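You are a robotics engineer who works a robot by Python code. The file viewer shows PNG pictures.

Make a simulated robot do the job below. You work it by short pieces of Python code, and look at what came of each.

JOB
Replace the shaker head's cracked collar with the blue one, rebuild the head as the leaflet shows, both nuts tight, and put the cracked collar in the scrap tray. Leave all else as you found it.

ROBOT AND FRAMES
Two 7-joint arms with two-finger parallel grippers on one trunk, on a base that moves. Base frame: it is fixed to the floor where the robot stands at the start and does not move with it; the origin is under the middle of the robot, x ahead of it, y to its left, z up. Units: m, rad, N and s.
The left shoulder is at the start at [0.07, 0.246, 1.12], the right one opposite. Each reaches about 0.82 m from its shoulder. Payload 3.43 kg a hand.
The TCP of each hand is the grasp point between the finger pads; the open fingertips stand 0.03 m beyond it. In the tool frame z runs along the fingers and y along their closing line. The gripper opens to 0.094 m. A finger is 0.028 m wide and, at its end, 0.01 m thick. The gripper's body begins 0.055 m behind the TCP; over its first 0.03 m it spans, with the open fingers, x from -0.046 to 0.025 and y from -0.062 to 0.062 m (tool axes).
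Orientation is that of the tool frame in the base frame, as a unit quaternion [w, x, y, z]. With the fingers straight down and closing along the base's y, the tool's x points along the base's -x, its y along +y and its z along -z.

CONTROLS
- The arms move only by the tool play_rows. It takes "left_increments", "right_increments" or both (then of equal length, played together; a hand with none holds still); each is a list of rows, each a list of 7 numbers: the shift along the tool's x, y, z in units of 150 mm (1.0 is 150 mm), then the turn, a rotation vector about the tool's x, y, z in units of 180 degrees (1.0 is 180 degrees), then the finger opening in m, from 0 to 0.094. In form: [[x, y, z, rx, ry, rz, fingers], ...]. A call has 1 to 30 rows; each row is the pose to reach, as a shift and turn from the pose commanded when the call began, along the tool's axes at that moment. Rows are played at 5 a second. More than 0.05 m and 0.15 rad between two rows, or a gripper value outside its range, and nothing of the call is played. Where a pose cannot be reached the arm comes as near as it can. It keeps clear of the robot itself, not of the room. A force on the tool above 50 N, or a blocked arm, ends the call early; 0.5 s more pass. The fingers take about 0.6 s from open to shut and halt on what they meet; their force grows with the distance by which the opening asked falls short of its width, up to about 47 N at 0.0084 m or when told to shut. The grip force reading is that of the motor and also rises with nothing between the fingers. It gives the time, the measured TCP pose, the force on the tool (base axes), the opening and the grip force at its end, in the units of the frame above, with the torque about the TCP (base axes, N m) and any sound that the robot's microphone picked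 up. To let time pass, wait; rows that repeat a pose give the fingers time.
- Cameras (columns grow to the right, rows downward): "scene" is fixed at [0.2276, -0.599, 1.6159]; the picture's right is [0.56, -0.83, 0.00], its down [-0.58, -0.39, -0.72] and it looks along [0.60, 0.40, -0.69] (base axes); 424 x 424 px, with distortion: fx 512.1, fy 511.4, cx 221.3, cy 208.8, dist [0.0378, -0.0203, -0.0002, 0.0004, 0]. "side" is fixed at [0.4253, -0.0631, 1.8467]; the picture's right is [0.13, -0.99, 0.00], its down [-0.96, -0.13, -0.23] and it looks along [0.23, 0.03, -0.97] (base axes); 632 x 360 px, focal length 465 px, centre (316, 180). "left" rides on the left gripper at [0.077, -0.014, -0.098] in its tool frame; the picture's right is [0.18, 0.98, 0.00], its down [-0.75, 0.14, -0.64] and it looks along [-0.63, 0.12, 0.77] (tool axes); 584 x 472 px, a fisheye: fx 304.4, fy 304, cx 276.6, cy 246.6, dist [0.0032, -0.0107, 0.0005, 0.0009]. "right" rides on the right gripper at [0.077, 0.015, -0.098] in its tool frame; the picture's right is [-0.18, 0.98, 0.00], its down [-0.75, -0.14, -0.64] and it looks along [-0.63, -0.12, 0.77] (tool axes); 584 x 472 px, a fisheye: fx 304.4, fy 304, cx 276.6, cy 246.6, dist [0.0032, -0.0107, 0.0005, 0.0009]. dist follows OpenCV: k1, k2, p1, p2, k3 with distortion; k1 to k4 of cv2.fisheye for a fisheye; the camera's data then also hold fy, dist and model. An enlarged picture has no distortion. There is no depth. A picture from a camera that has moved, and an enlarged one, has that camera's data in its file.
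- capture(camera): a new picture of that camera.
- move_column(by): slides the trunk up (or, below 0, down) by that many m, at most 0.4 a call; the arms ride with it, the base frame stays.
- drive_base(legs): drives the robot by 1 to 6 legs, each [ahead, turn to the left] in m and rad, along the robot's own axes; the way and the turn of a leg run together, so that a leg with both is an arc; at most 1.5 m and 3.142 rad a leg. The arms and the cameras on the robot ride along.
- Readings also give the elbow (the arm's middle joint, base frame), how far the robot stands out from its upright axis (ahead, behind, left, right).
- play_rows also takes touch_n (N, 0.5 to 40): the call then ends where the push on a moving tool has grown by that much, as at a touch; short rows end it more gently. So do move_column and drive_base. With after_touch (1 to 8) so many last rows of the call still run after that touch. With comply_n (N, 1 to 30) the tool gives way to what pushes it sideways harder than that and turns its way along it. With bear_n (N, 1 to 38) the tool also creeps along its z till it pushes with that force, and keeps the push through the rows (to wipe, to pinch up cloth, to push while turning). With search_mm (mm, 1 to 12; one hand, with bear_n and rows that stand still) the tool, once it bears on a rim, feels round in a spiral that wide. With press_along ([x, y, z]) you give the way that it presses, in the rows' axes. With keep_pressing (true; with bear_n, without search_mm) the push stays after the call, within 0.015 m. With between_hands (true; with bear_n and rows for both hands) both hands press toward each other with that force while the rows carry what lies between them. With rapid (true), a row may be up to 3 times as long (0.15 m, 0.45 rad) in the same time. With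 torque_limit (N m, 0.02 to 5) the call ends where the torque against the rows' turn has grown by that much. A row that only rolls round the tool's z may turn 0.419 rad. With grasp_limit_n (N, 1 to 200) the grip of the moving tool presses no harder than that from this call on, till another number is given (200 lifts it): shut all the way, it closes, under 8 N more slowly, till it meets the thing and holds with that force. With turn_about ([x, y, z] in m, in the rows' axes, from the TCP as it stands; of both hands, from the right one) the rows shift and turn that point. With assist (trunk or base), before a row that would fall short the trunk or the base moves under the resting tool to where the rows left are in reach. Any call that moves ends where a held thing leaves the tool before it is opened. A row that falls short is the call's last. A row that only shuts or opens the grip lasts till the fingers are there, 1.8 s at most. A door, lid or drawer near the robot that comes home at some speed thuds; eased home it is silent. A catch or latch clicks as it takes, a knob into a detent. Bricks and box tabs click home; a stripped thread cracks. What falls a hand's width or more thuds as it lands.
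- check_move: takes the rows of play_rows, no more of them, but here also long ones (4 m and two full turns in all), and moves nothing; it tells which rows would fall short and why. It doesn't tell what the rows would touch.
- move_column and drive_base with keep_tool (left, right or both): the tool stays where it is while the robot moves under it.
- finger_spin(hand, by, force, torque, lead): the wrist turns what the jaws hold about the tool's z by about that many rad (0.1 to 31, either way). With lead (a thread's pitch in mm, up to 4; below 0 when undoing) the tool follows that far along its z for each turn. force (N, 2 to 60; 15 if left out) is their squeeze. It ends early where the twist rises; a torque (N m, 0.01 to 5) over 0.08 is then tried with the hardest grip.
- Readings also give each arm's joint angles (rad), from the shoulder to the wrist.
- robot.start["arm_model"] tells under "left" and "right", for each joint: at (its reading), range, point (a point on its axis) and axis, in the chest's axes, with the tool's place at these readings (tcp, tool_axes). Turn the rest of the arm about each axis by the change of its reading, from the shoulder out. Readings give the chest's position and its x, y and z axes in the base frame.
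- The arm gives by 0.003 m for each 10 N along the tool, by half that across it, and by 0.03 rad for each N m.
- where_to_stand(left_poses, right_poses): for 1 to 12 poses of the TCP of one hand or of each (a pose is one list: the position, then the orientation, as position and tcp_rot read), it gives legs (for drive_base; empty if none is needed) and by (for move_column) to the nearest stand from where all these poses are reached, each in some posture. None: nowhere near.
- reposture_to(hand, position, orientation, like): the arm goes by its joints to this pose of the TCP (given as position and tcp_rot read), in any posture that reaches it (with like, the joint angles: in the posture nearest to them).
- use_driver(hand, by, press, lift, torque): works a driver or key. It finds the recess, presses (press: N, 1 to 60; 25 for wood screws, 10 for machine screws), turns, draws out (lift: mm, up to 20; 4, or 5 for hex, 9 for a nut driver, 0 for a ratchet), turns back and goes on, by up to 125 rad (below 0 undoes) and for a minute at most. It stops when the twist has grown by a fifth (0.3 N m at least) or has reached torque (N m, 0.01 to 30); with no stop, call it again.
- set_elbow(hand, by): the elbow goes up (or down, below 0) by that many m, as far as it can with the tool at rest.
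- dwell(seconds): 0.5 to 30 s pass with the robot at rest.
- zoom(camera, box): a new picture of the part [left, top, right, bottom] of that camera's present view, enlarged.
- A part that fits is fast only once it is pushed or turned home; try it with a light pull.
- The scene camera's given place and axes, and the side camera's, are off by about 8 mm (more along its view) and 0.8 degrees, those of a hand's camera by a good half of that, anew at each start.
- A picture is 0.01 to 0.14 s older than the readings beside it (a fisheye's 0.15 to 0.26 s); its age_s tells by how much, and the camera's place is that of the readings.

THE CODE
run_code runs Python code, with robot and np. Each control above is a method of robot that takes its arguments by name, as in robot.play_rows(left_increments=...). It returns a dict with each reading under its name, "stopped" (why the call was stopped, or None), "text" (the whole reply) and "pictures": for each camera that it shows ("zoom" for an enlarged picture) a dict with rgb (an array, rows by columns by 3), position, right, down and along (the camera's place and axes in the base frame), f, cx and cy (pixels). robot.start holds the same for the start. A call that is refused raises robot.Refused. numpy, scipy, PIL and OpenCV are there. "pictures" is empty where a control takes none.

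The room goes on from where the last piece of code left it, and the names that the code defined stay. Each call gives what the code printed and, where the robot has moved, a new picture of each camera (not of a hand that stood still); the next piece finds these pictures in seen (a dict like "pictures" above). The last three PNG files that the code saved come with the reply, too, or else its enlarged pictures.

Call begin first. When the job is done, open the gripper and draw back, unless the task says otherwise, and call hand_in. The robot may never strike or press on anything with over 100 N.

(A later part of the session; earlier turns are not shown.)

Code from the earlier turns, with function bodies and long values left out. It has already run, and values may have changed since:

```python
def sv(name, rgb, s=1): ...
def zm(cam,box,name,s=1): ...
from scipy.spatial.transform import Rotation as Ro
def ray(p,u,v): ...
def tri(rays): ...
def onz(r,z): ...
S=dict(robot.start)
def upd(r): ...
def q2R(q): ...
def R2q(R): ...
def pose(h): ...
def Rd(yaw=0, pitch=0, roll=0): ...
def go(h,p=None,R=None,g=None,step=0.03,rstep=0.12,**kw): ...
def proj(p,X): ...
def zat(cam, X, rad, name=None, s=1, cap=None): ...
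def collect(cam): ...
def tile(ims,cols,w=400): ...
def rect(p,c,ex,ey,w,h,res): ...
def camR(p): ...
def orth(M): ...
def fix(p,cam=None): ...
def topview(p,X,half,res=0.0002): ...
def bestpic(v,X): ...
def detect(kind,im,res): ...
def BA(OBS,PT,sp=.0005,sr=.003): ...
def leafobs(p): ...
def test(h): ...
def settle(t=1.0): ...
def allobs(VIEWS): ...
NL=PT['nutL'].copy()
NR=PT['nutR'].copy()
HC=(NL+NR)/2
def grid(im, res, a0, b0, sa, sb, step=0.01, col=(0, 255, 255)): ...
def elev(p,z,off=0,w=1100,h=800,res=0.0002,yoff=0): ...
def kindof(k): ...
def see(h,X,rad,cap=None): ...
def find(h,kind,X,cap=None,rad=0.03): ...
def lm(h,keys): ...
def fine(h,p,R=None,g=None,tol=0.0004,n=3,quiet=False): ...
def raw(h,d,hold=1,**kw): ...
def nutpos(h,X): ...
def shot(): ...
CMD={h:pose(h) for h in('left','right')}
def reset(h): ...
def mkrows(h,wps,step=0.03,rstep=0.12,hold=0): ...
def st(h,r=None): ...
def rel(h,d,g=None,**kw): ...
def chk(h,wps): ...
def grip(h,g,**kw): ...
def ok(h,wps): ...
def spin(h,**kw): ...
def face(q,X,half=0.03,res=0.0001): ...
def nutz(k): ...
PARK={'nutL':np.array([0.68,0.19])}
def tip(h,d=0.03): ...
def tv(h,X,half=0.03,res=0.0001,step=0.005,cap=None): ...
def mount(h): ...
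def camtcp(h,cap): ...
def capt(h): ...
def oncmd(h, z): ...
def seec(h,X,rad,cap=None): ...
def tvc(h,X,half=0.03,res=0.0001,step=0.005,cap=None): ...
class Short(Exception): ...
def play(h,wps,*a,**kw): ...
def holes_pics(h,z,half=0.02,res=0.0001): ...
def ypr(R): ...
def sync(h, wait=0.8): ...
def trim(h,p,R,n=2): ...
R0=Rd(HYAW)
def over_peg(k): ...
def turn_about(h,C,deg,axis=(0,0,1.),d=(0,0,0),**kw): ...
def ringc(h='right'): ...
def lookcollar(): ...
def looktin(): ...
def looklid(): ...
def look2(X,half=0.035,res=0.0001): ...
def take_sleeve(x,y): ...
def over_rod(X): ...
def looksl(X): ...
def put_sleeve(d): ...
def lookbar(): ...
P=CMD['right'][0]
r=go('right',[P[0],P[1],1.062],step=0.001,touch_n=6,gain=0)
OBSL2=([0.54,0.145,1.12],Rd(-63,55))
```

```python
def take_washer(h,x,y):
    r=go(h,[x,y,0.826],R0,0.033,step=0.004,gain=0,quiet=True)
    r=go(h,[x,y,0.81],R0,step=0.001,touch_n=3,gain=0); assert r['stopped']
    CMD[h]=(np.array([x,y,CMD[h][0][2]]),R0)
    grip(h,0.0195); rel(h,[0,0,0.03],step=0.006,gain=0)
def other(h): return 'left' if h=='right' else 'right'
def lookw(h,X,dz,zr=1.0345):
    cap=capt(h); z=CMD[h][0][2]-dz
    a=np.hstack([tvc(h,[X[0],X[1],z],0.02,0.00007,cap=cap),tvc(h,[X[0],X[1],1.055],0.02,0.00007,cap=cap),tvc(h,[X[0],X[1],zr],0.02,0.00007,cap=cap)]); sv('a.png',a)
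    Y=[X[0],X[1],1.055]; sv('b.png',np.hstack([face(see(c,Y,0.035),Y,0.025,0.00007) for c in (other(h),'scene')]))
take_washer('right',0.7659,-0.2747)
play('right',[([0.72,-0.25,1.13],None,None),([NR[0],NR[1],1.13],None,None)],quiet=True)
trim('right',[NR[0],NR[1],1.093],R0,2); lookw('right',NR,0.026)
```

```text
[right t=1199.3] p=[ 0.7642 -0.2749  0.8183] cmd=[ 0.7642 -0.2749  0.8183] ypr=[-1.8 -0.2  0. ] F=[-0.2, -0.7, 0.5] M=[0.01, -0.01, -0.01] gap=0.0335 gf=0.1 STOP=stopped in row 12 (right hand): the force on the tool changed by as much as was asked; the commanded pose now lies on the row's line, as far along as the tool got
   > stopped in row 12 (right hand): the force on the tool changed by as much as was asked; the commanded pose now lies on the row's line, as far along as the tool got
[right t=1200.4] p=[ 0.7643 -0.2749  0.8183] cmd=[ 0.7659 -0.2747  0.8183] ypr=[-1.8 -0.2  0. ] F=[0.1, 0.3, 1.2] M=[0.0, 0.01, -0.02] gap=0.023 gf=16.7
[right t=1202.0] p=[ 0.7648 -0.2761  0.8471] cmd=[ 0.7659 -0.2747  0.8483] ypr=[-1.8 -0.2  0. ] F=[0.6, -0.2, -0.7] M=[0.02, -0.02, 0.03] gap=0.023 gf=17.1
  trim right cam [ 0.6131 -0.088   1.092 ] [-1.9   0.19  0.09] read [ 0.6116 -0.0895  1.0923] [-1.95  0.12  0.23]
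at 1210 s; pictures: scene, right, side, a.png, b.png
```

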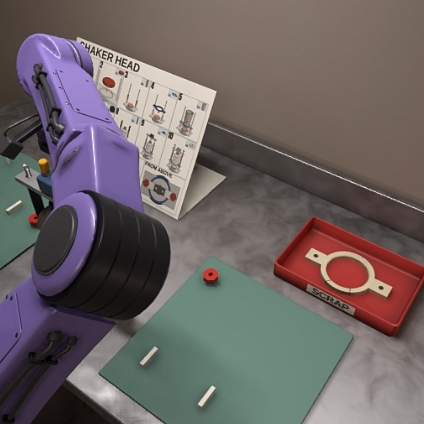

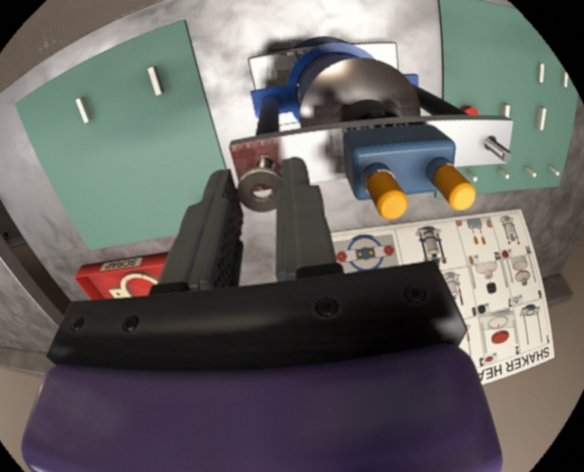

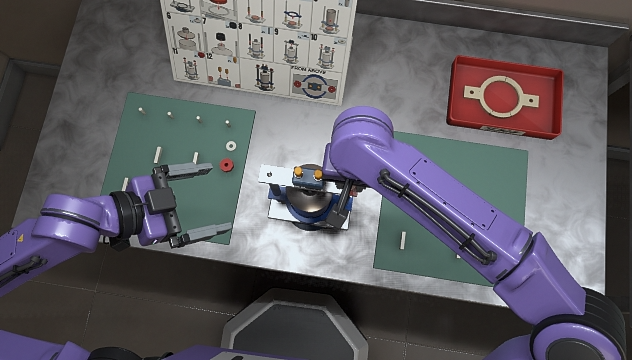

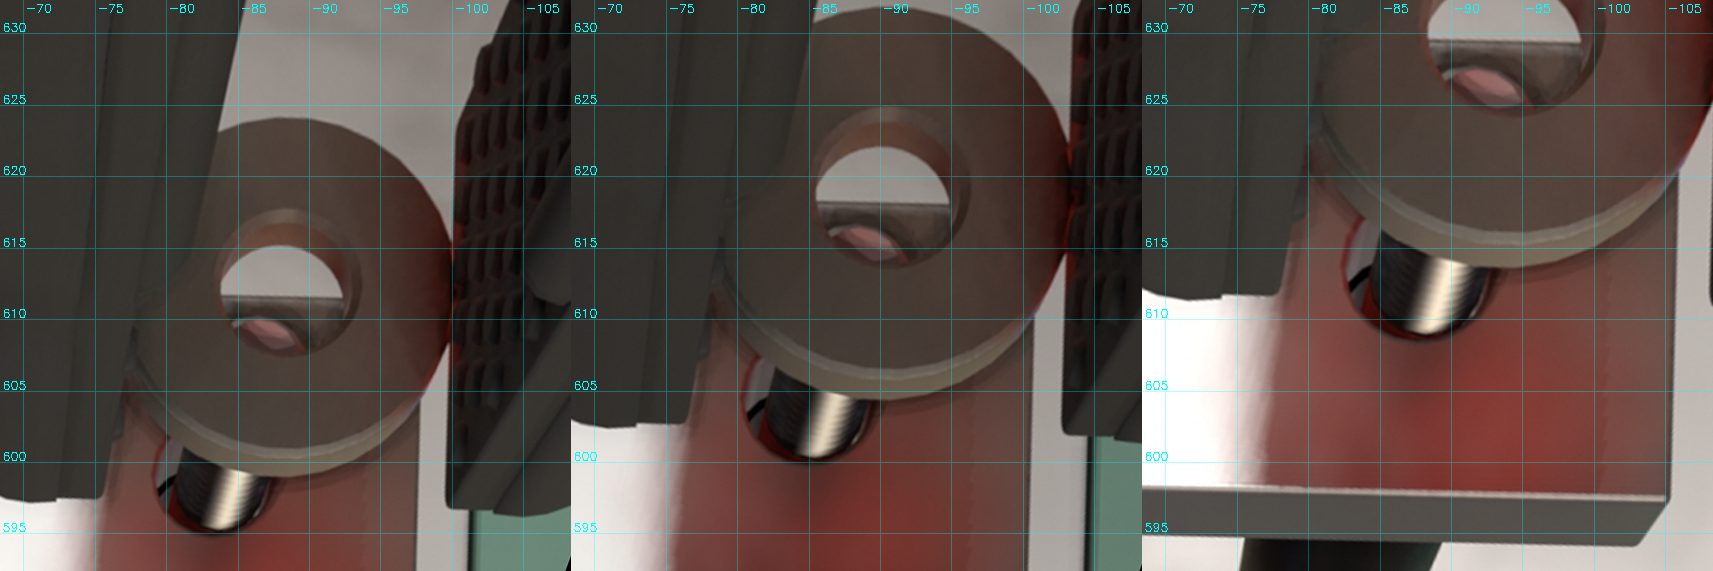

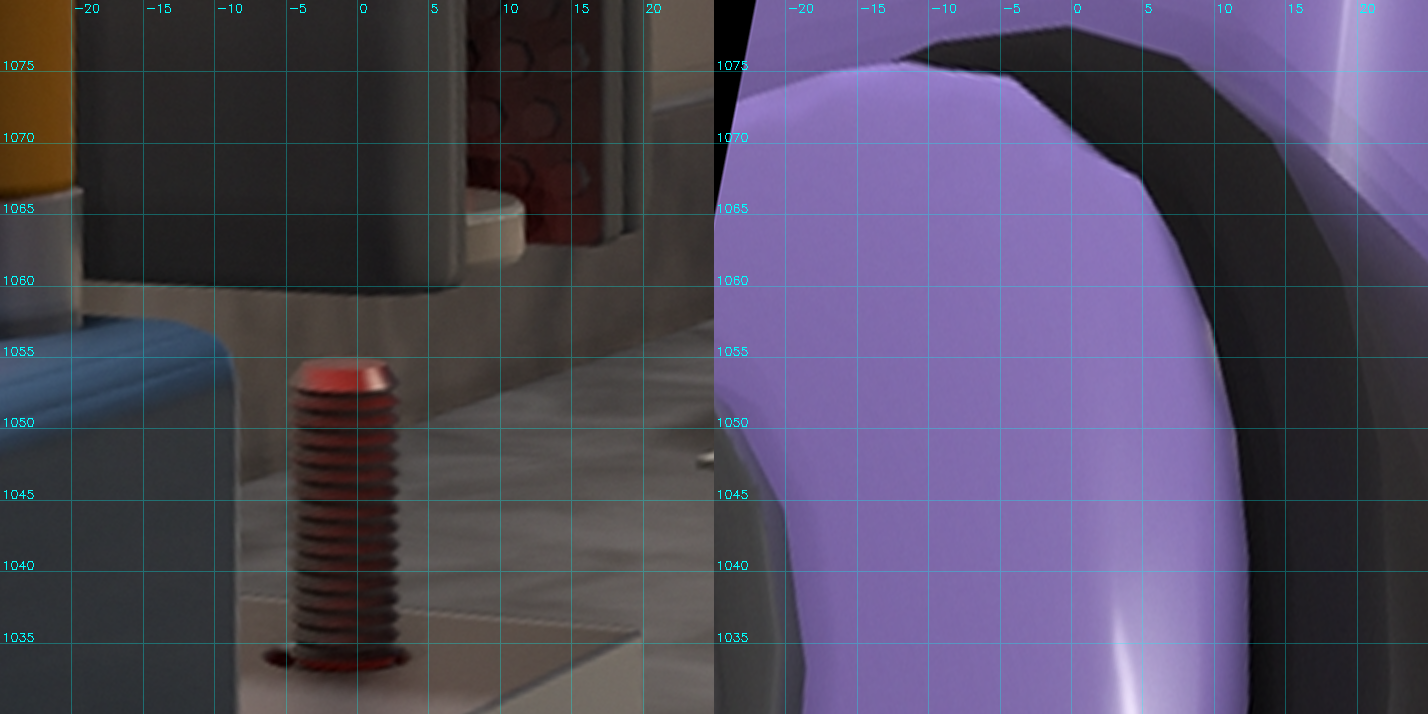

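```python
def put_washer(h,d):
    P=CMD[h][0]+np.array([*d,0])
    r=go(h,[P[0],P[1],1.072],step=0.001,touch_n=2.5,gain=0); assert not r['stopped']
    r=go(h,[P[0],P[1],1.058],step=0.001,touch_n=3,gain=0); assert r['stopped'] and CMD[h][0][2]<1.068
    grip(h,0.033,quiet=True); go(h,[P[0],P[1],1.13],step=0.01,quiet=True); settle()
put_washer('right',(0.0005,0.0002))
Y=[NR[0],NR[1],1.045]; sv('b.png',np.hstack([face(see('left',Y,0.035),Y,0.025,0.0001),tvc('right',[NR[0],NR[1],1.0385],0.025)]))
```

```text
[right t=1214.6] p=[ 0.6107 -0.0869  1.0721] cmd=[ 0.6129 -0.0882  1.072 ] ypr=[-1.9  0.1  0.2] F=[-0.2, 0.1, -1.0] M=[0.02, 0.01, 0.0] gap=0.023 gf=16.7
[right t=1217.2] p=[ 0.6124 -0.0892  1.0645] cmd=[ 0.6124 -0.0892  1.0645] ypr=[-1.9  0.1  0.2] F=[0.3, -0.1, 0.3] M=[-0.01, -0.02, 0.0] gap=0.023 gf=16.9 STOP=stopped in row 10 (right hand): the force on the tool changed by as much as was asked; the commanded pose now lies on the row's line, as far along as the tool got
   > stopped in row 10 (right hand): the force on the tool changed by as much as was asked; the commanded pose now lies on the row's line, as far along as the tool got
at 1221 s; pictures: scene, right, side, b.png
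```

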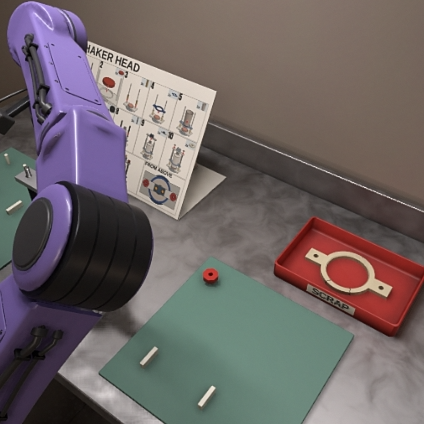

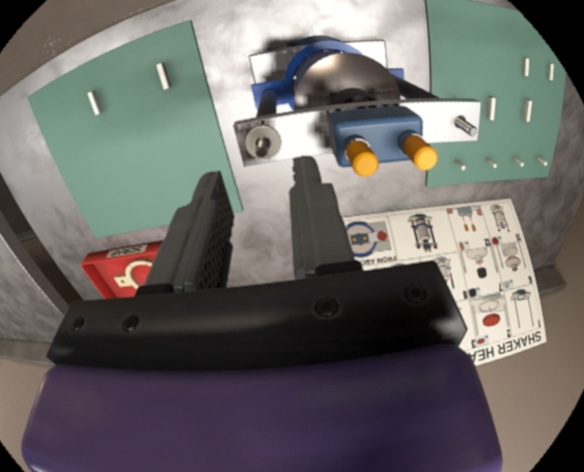

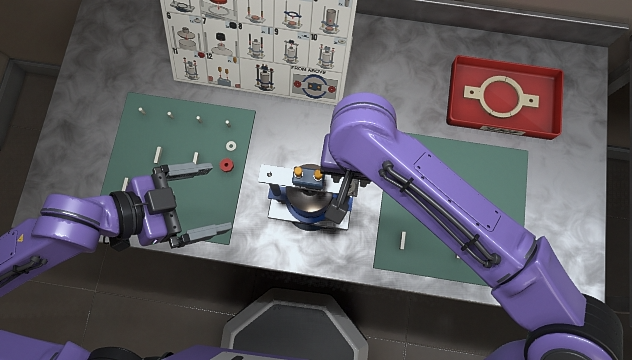

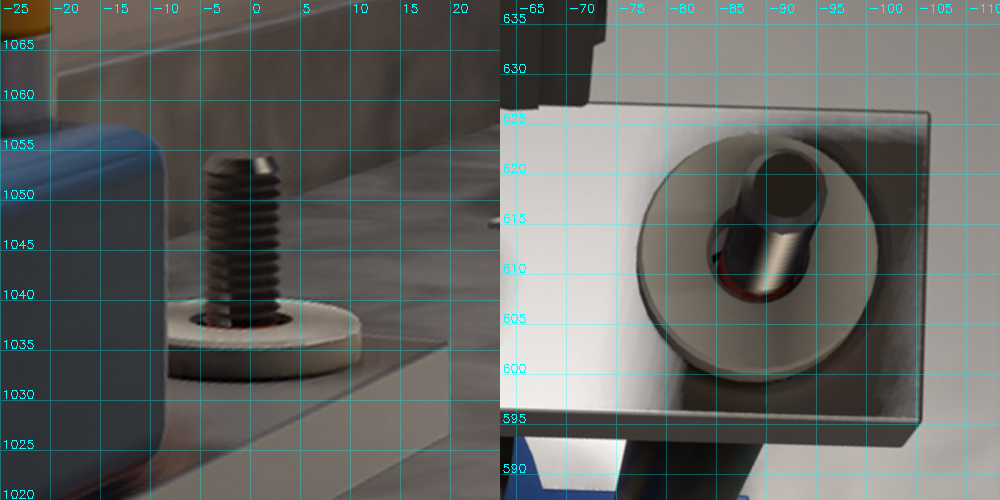

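```python
OBSR2=([0.53,-0.17,1.12],Rd(65,55))
go('right',[0.58,-0.17,1.15],Rd(25,20),0.094,quiet=True)
if ok('right',[(*OBSR2,None)]): go('right',*OBSR2,quiet=True)
play('left',[([0.68,0.2,1.12],R0,0.036),([*PARK['wL'],0.87],None,None)],quiet=True)
trim('left',[*PARK['wL'],0.845],R0,1)
sv('a.png',tvc('left',[*PARK['wL'],0.7918],0.02))
```

```text
every row is in reach
  trim left cam [0.7312 0.1917 0.8448] [-1.64  0.15 -0.06] read [0.7335 0.191  0.8443] [-1.6   0.11 -0.  ]
at 1232 s; pictures: scene, right, left, side, a.png
```

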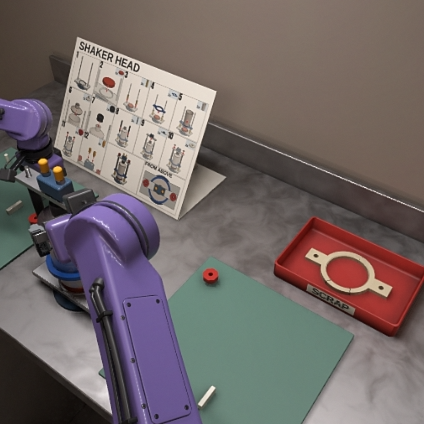

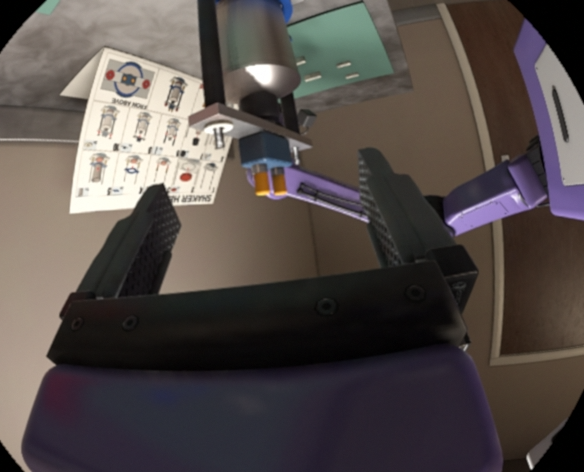

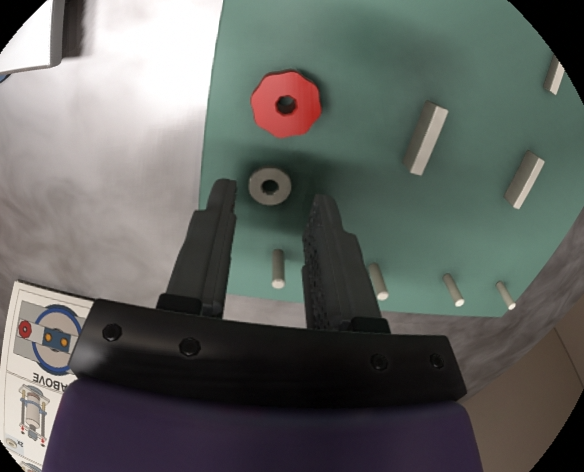

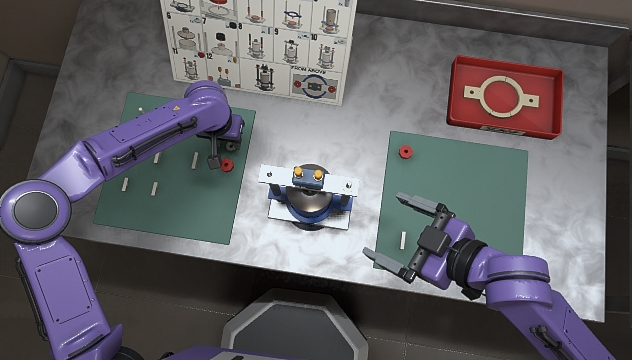

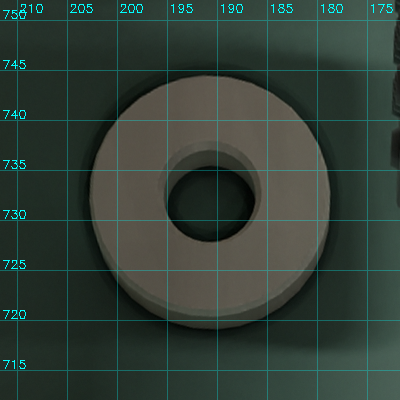

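```python
take_washer('left',0.7324,0.1908)
play('left',[([0.70,0.19,1.13],None,None),([NL[0],NL[1],1.13],None,None)],quiet=True)
trim('left',[NL[0],NL[1],1.093],R0,2); lookw('left',NL,0.026)
```

```text
[left t=1236.6] p=[0.7334 0.1906 0.8182] cmd=[0.7334 0.1906 0.8182] ypr=[-1.6  0.1 -0. ] F=[-0.8, -1.1, 0.5] M=[-0.02, 0.0, -0.02] gap=0.0331 gf=0.1 STOP=stopped in row 11 (left hand): the force on the tool changed by as much as was asked; the commanded pose now lies on the row's line, as far along as the tool got
   > stopped in row 11 (left hand): the force on the tool changed by as much as was asked; the commanded pose now lies on the row's line, as far along as the tool got
[left t=1237.5] p=[0.7319 0.1909 0.818 ] cmd=[0.7324 0.1908 0.8182] ypr=[-1.6  0.1  0.1] F=[0.1, -0.2, 0.7] M=[0.03, 0.0, -0.02] gap=0.0228 gf=17.7
[left t=1238.9] p=[0.7319 0.1899 0.848 ] cmd=[0.7324 0.1908 0.8482] ypr=[-1.7  0.1  0.1] F=[0.2, -0.7, -0.1] M=[0.03, 0.01, -0.02] gap=0.0228 gf=17.3
  trim left cam [0.6163 0.056  1.0934] [-1.59 -0.17 -0.09] read [0.6164 0.0558 1.093 ] [-1.6  -0.23 -0.11]
at 1247 s; pictures: scene, left, side, a.png, b.png
```

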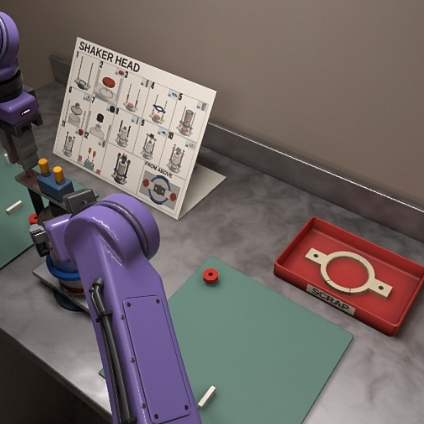

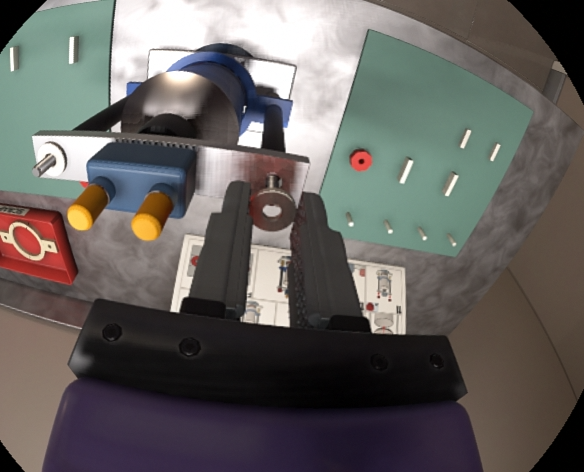

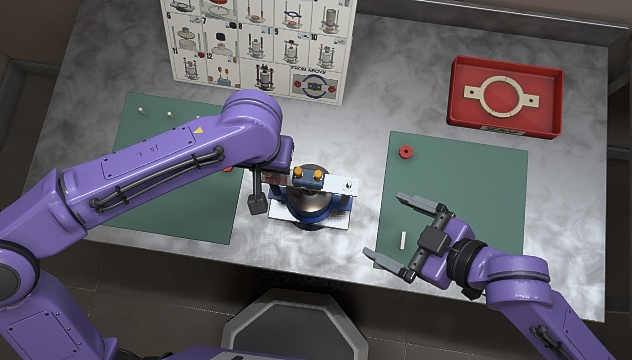

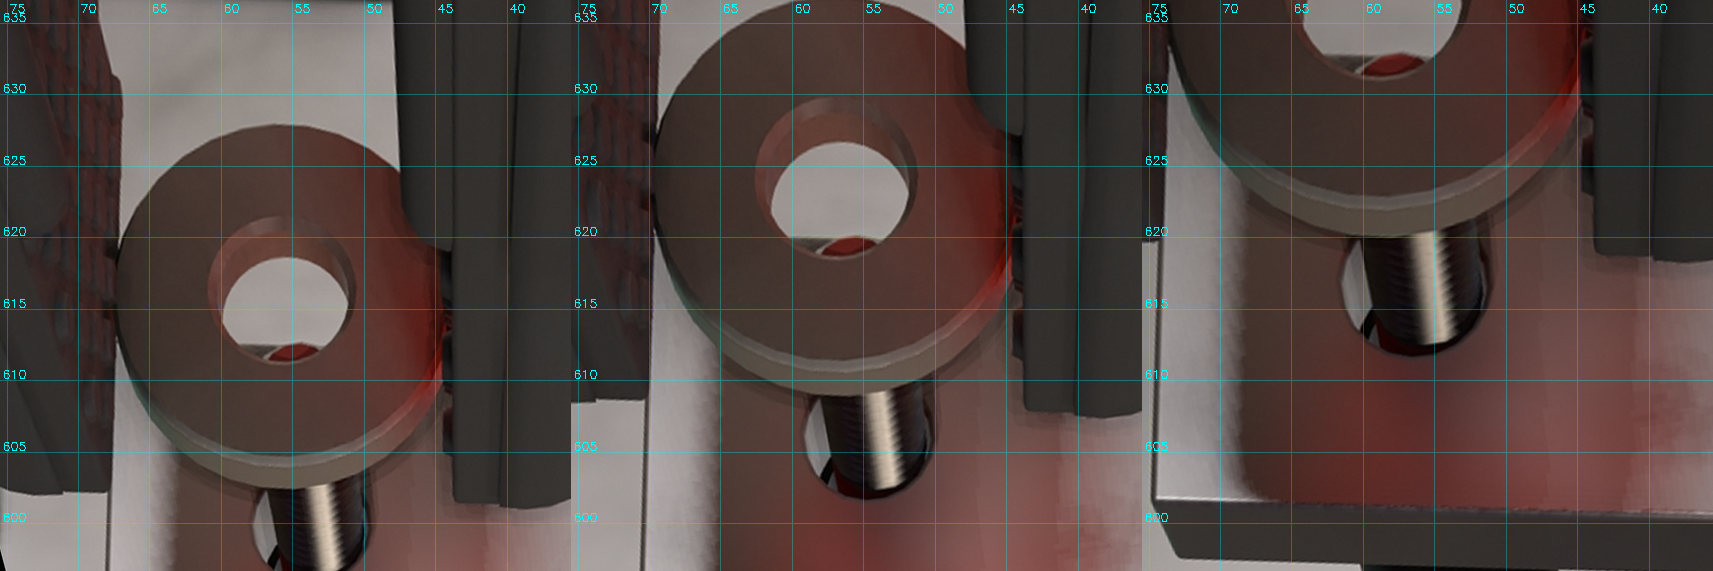

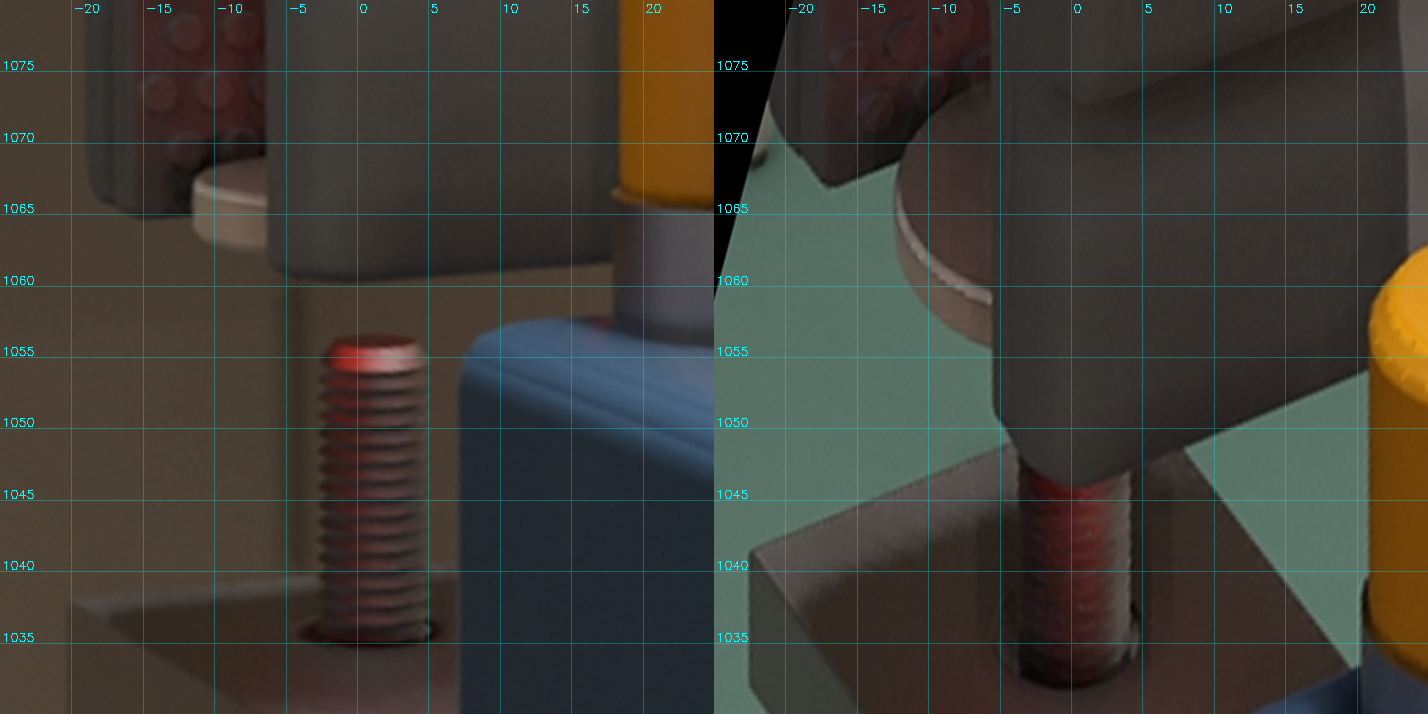

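```python
put_washer('left',(0.0006,0.0001))
Y=[NL[0],NL[1],1.045]; sv('b.png',np.hstack([face(see('right',Y,0.035),Y,0.025,0.0001),tvc('left',[NL[0],NL[1],1.0385],0.025)]))
play('left',[([0.66,0.19,1.13],R0,0.045),([*PARK['nutL'],0.88],None,None)],quiet=True)
trim('left',[*PARK['nutL'],0.855],R0,2)
sv('a.png',tvc('left',[*PARK['nutL'],0.808],0.025))
```

```text
[left t=1251.4] p=[0.6179 0.0548 1.0728] cmd=[0.6172 0.0556 1.072 ] ypr=[-1.6 -0.2 -0.1] F=[0.8, 0.9, 0.0] M=[-0.01, 0.03, -0.01] gap=0.0231 gf=17.1
[left t=1253.9] p=[0.6173 0.0564 1.0644] cmd=[0.6173 0.0564 1.0644] ypr=[-1.6 -0.2  0. ] F=[-0.7, 0.2, 1.1] M=[0.02, -0.03, -0.04] gap=0.0229 gf=16.8 STOP=stopped in row 10 (left hand): the force on the tool changed by as much as was asked; the commanded pose now lies on the row's line, as far along as the tool got
   > stopped in row 10 (left hand): the force on the tool changed by as much as was asked; the commanded pose now lies on the row's line, as far along as the tool got
  trim left cam [0.6798 0.1918 0.8559] [-1.79  0.07 -0.21] read [0.6811 0.1913 0.8545] [-1.72 -0.   -0.23]
at 1265 s; pictures: scene, left, side, b.png, a.png
```

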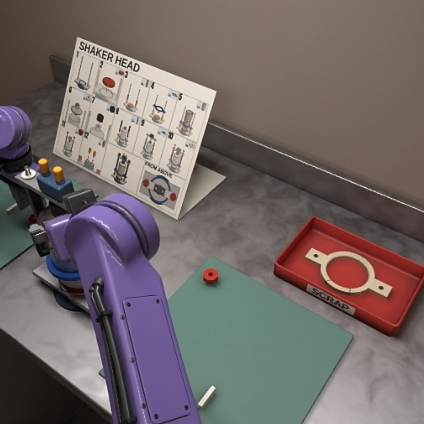

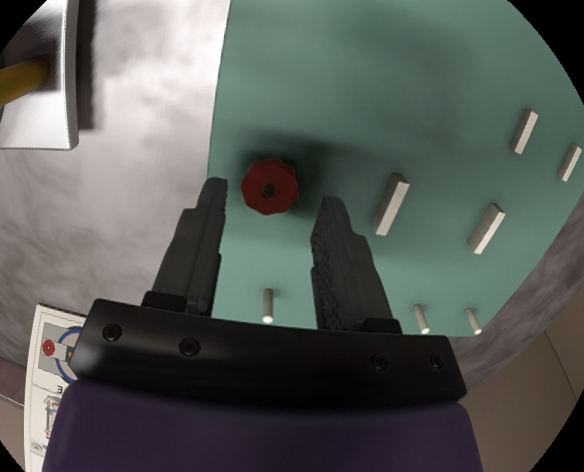

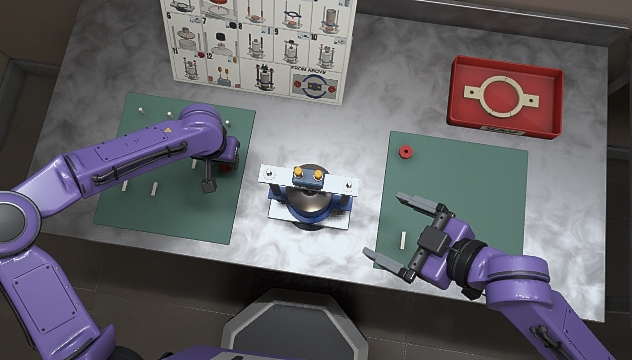

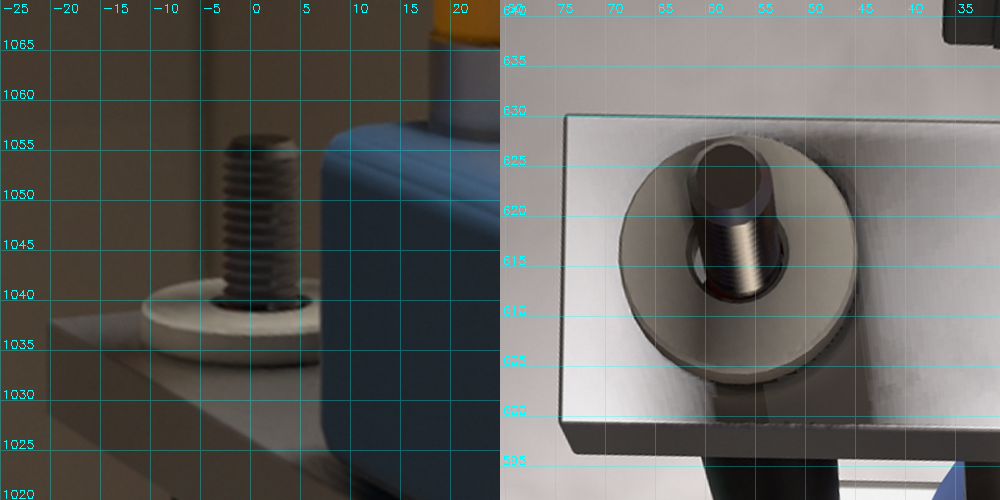

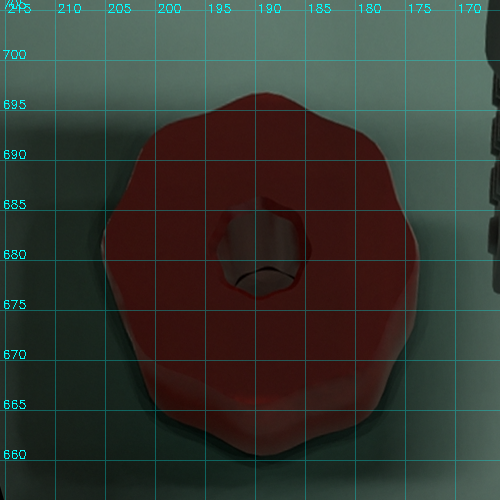

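```python
def take_nut(h,x,y):
    r=go(h,[x,y,0.823],R0,step=0.004,touch_n=3,gain=0); assert not r['stopped']
    grip(h,0.026); rel(h,[0,0,0.03],step=0.006,gain=0)
take_nut('left',0.6811,0.1894)
play('left',[([0.66,0.19,1.13],None,None),([NL[0],NL[1],1.13],None,None)],quiet=True)
trim('left',[NL[0],NL[1],1.097],R0,2); lookw('left',NL,0.015,1.0385)
```

```text
[left t=1267.3] p=[0.6816 0.1906 0.8238] cmd=[0.6811 0.1894 0.823 ] ypr=[-1.7 -0.  -0.2] F=[-0.3, 0.1, -0.3] M=[0.02, 0.03, -0.02] gap=0.0451 gf=0.2
[left t=1268.5] p=[0.6817 0.1905 0.8235] cmd=[0.6811 0.1894 0.823 ] ypr=[-1.7 -0.  -0.2] F=[0.2, -0.3, -0.1] M=[-0.01, -0.04, 0.0] gap=0.0312 gf=27.6
[left t=1270.0] p=[0.6829 0.1917 0.8527] cmd=[0.6811 0.1894 0.853 ] ypr=[-1.7 -0.  -0.2] F=[-0.1, 0.0, 0.1] M=[-0.02, 0.02, -0.02] gap=0.0312 gf=27.5
  trim left cam [0.6171 0.0563 1.0972] [-1.67 -0.07 -0.34] read [0.6174 0.0552 1.0964] [-1.72 -0.12 -0.34]
at 1278 s; pictures: scene, left, side, a.png, b.png
```

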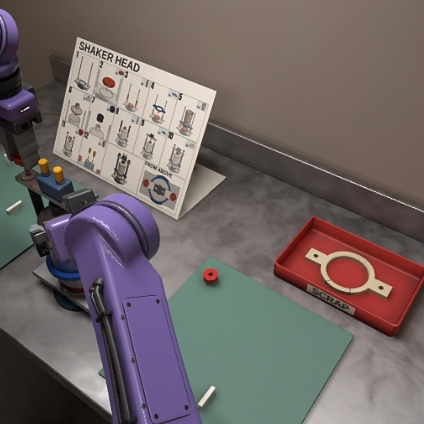

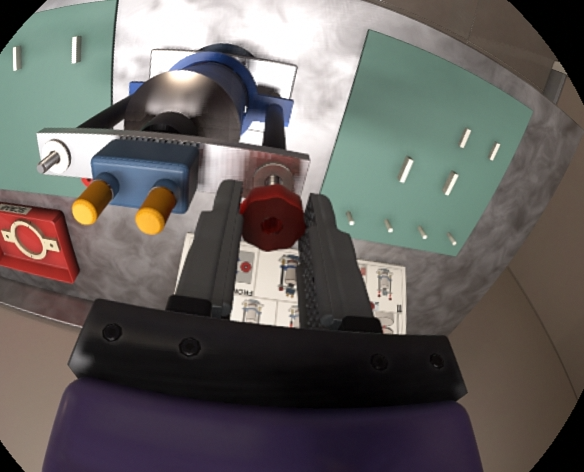

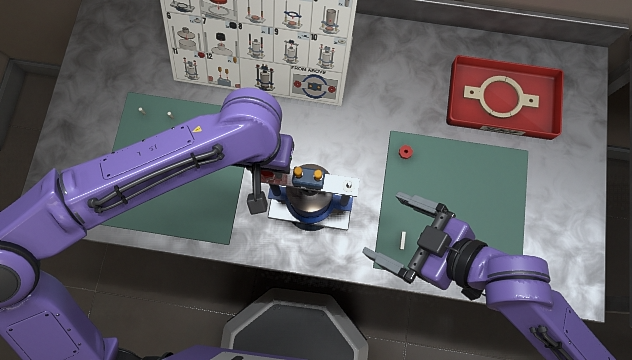

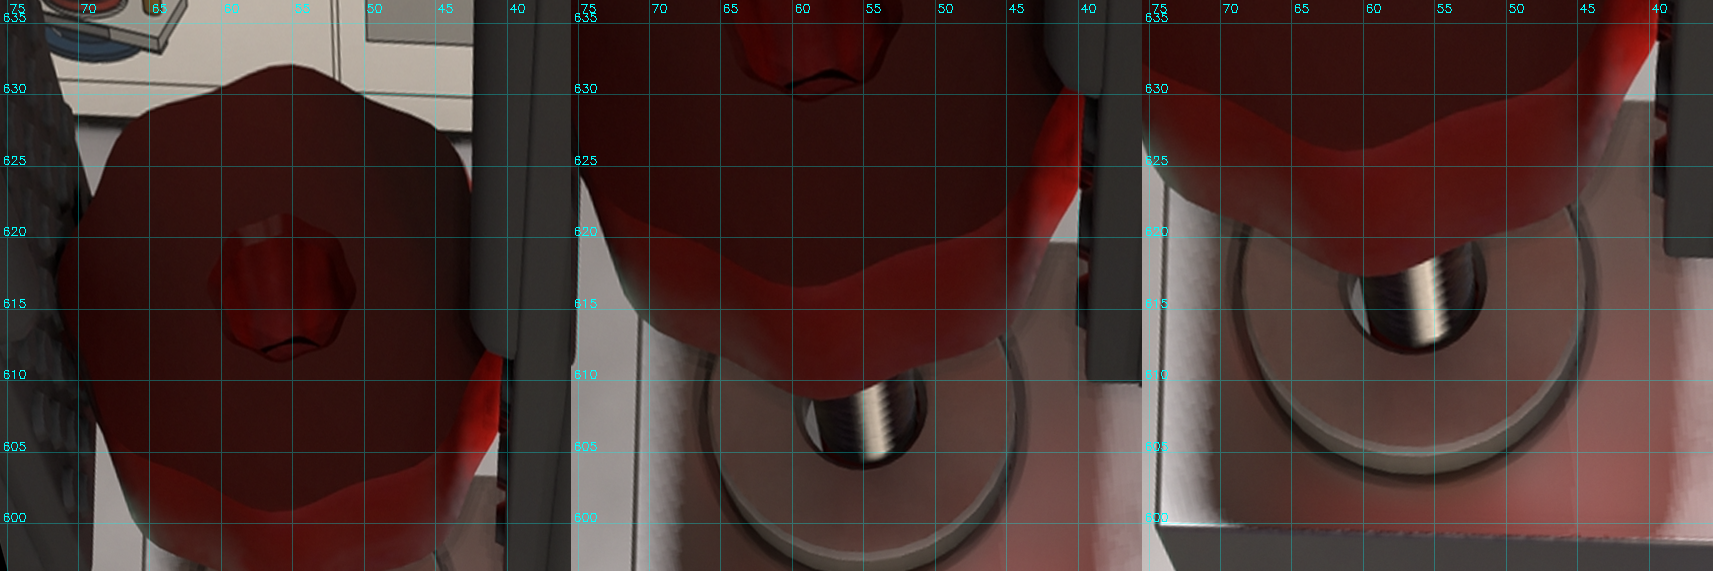

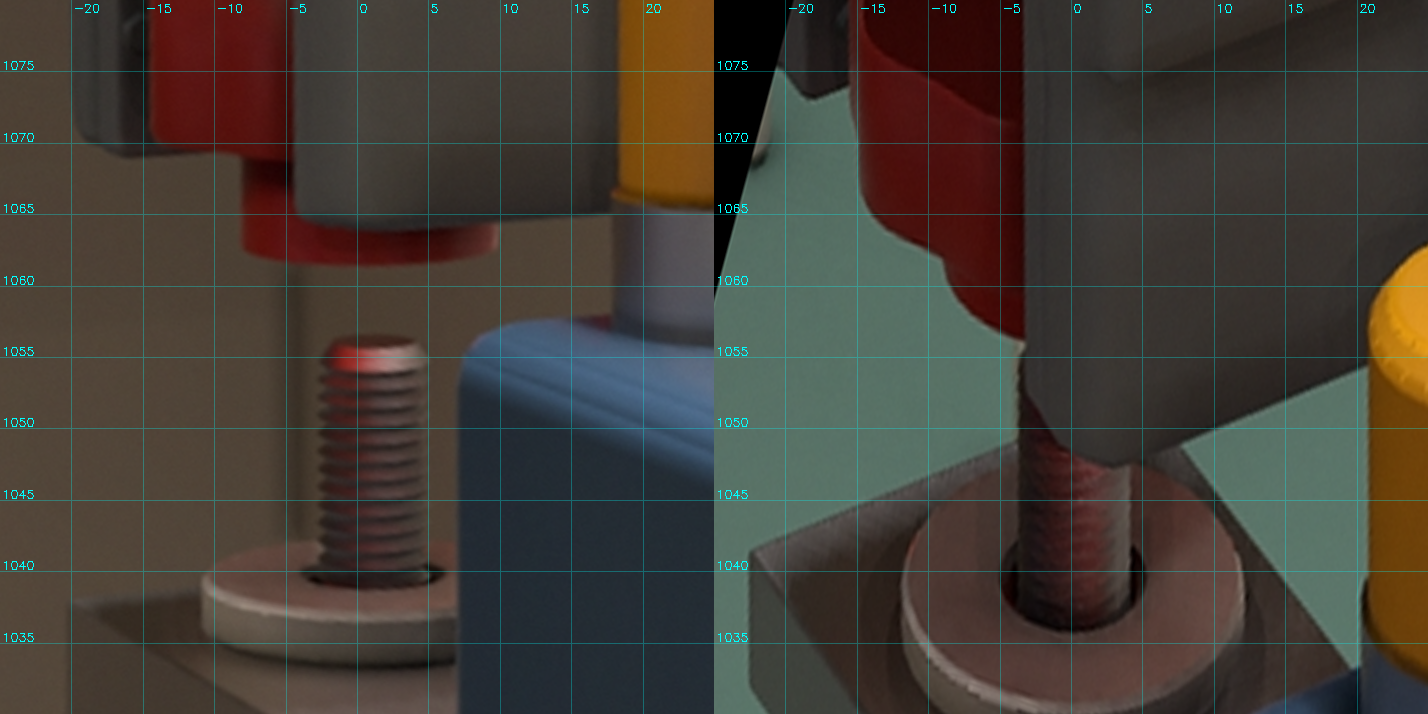

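```python
P=CMD['left'][0]+[0.0002,0.0002,0]
r=go('left',[P[0],P[1],1.07],step=0.001,touch_n=3,gain=0); settle(0.6); st('left'); print(S['left_joint angles'])
def nutpic(h,X):
    Y=[X[0],X[1],1.05]; a=face(see(other(h),Y,0.035),Y,0.025,0.00008); b=see(h,[X[0],X[1],1.055],0.04)['rgb']; sv('b.png',tile([a,b],2,625))
nutpic('left',NL)
```

```text
[left t=1282.2] p=[0.6177 0.0556 1.0792] cmd=[0.6177 0.0556 1.0792] ypr=[-1.7 -0.1 -0.3] F=[-0.4, -0.6, 0.3] M=[0.0, 0.01, 0.02] gap=0.0312 gf=27.4 STOP=stopped in row 21 (left hand): the force on the tool changed by as much as was asked; the commanded pose now lies on the row's line, as far along as the tool got
   > stopped in row 21 (left hand): the force on the tool changed by as much as was asked; the commanded pose now lies on the row's line, as far along as the tool got
[left t=1282.8] p=[0.6177 0.0556 1.0792] cmd=[0.6177 0.0556 1.0792] ypr=[-1.7 -0.1 -0.3] F=[1.0, 0.5, 0.4] M=[0.02, 0.0, 0.02] gap=0.0312 gf=27.8
[2.517, 0.358, 1.005, 1.674, -0.195, -1.698, 1.47]
at 1283 s; pictures: scene, left, side, b.png
```

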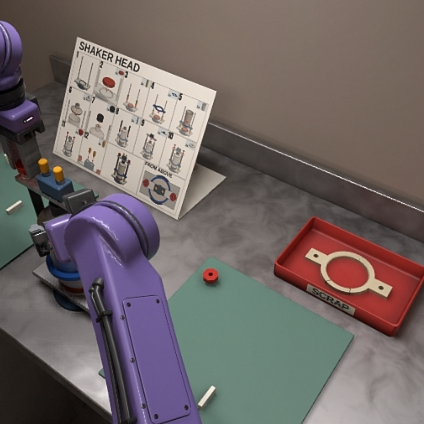

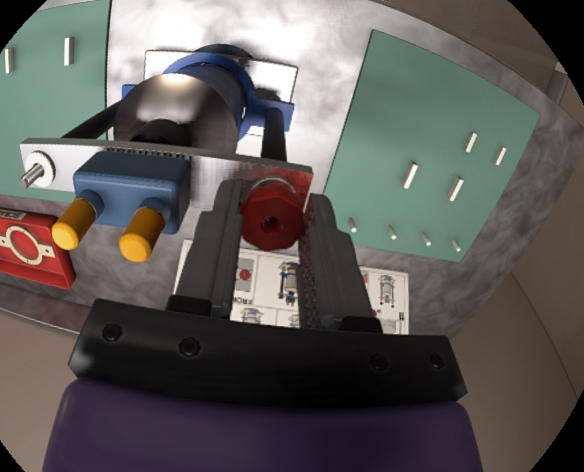

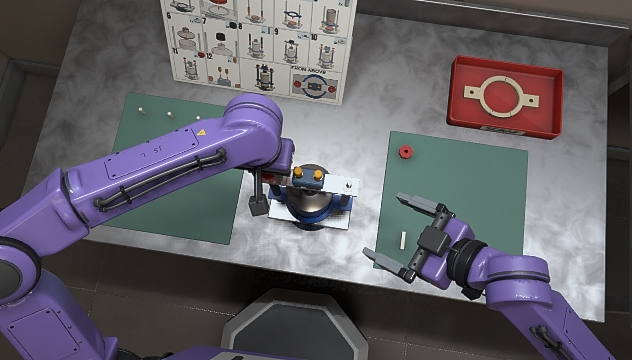

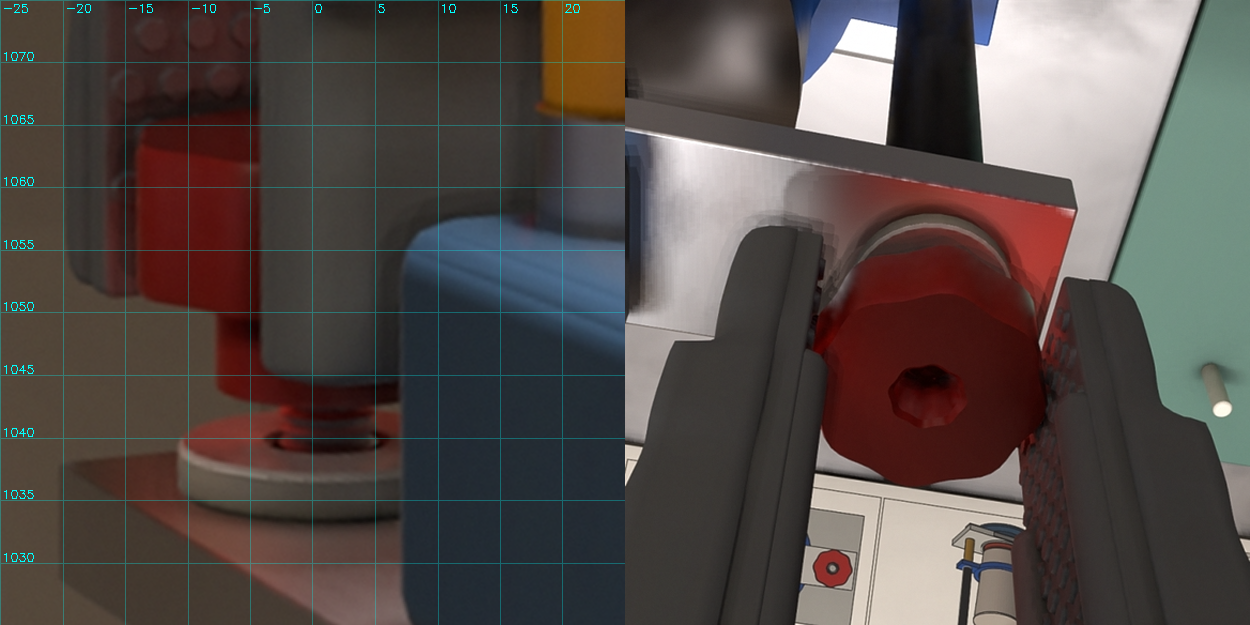

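```python
def start_nut(h,P,ang=3.0):
    z=CMD[h][0][2]; CMD[h]=(np.array([P[0],P[1],z]),CMD[h][1]); R=CMD[h][1]
    wps=[([P[0],P[1],z-0.0006],R,None),([P[0],P[1],z-0.0006-ang/2/np.pi*0.00125],R*Ro.from_rotvec([0,0,ang]),None)]
    r=play(h,wps,rstep=0.12,torque_limit=0.15,gain=0); settle(0.6); st(h)
    return r
r=start_nut('left',P); nutpic('left',NL)
rel('left',[0,0,0.0025],step=0.0005,gain=0,touch_n=4); settle(0.6); st('left')
```

```text
[left t=1288.4] p=[0.6161 0.0562 1.0782] cmd=[0.6168 0.0557 1.078 ] ypr=[-173.7    0.     0. ] F=[-6.0, -0.3, -0.4] M=[0.07, 0.21, 0.03] gap=0.0312 gf=27.7
[left t=1289.0] p=[0.6161 0.0562 1.0782] cmd=[0.6168 0.0557 1.078 ] ypr=[-173.9    0.1    0.1] F=[-6.7, -1.1, -1.1] M=[0.05, 0.04, -0.05] gap=0.0312 gf=28.0
[left t=1290.4] p=[0.6162 0.0562 1.0782] cmd=[0.6162 0.0562 1.0782] ypr=[-173.9   -0.1   -0. ] F=[-4.2, -2.2, -0.4] M=[0.0, 0.05, 0.02] gap=0.0312 gf=27.4 STOP=stopped in row 5 (left hand): the force on the tool changed by as much as was asked; the commanded pose now lies on the row's line, as far along as the tool got
   > stopped in row 5 (left hand): the force on the tool changed by as much as was asked; the commanded pose now lies on the row's line, as far along as the tool got
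[left t=1291.0] p=[0.6162 0.0562 1.0782] cmd=[0.6162 0.0562 1.0782] ypr=[-173.9   -0.1   -0. ] F=[-6.7, -0.5, -0.5] M=[-0.01, 0.08, 0.08] gap=0.0312 gf=27.1
at 1291 s; pictures: scene, left, side, b.png
```

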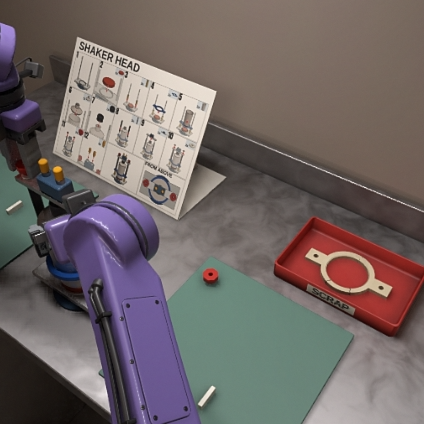

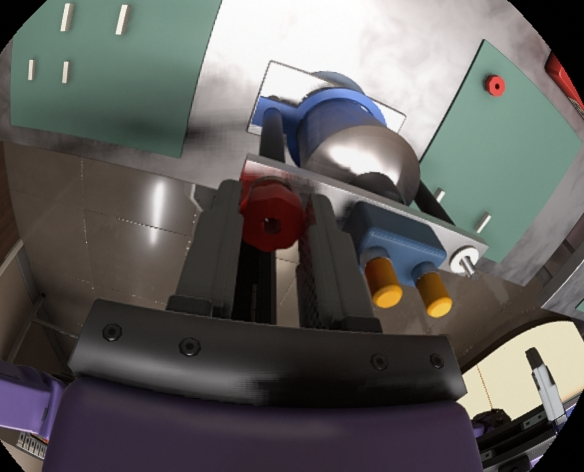

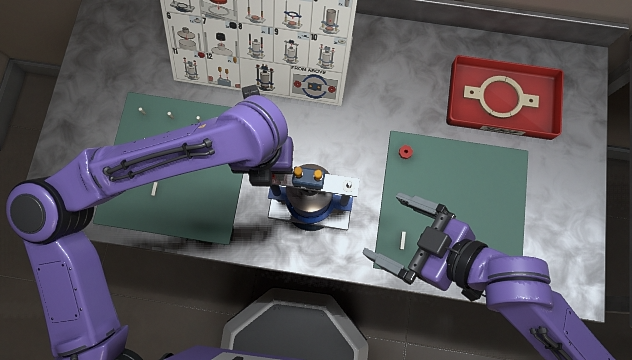

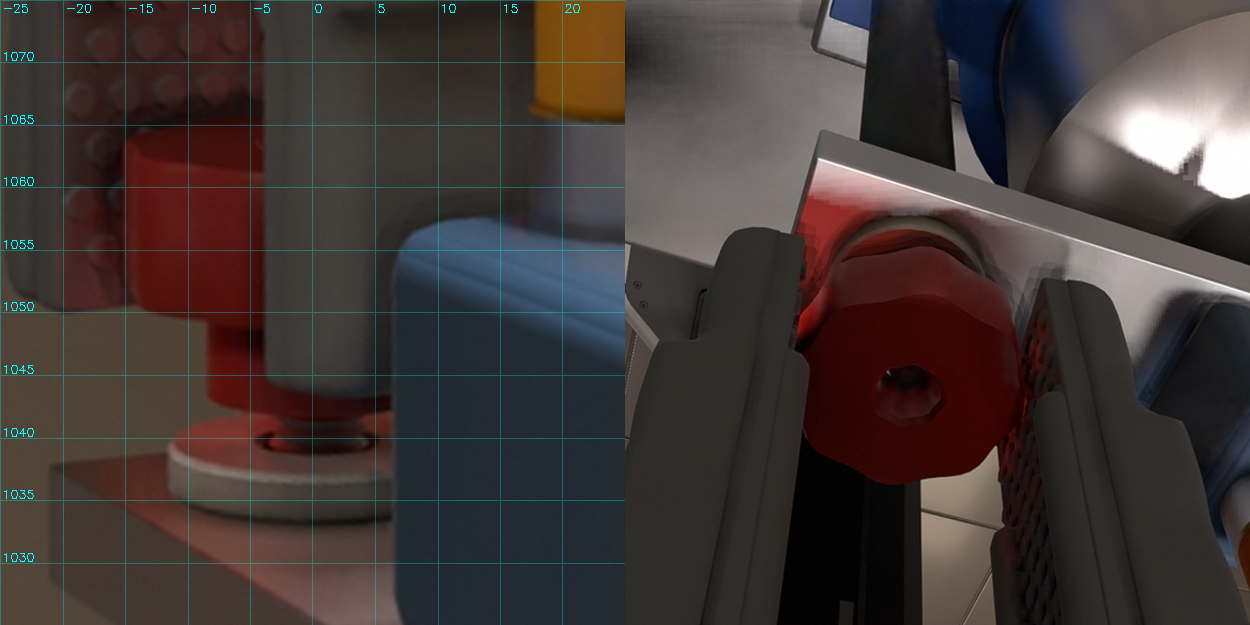

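```python
grip('left',0.04); R=CMD['left'][1]
go('left',[NL[0],NL[1],1.077],Rd(-90),rstep=0.14,quiet=True); go('left',[NL[0],NL[1],1.077],Rd(0),rstep=0.14,quiet=True); settle()
sv('a.png',tvc('left',[NL[0],NL[1],1.0625],0.025))
nutpic('left',NL)
```

```text
[left t=1293.0] p=[0.6165 0.0562 1.079 ] cmd=[0.6162 0.0562 1.0782] ypr=[-174.    -0.1    0.1] F=[0.3, 0.6, -0.1] M=[-0.01, 0.03, 0.0] gap=0.0398 gf=0.1
at 1300 s; pictures: scene, left, side, a.png, b.png
```

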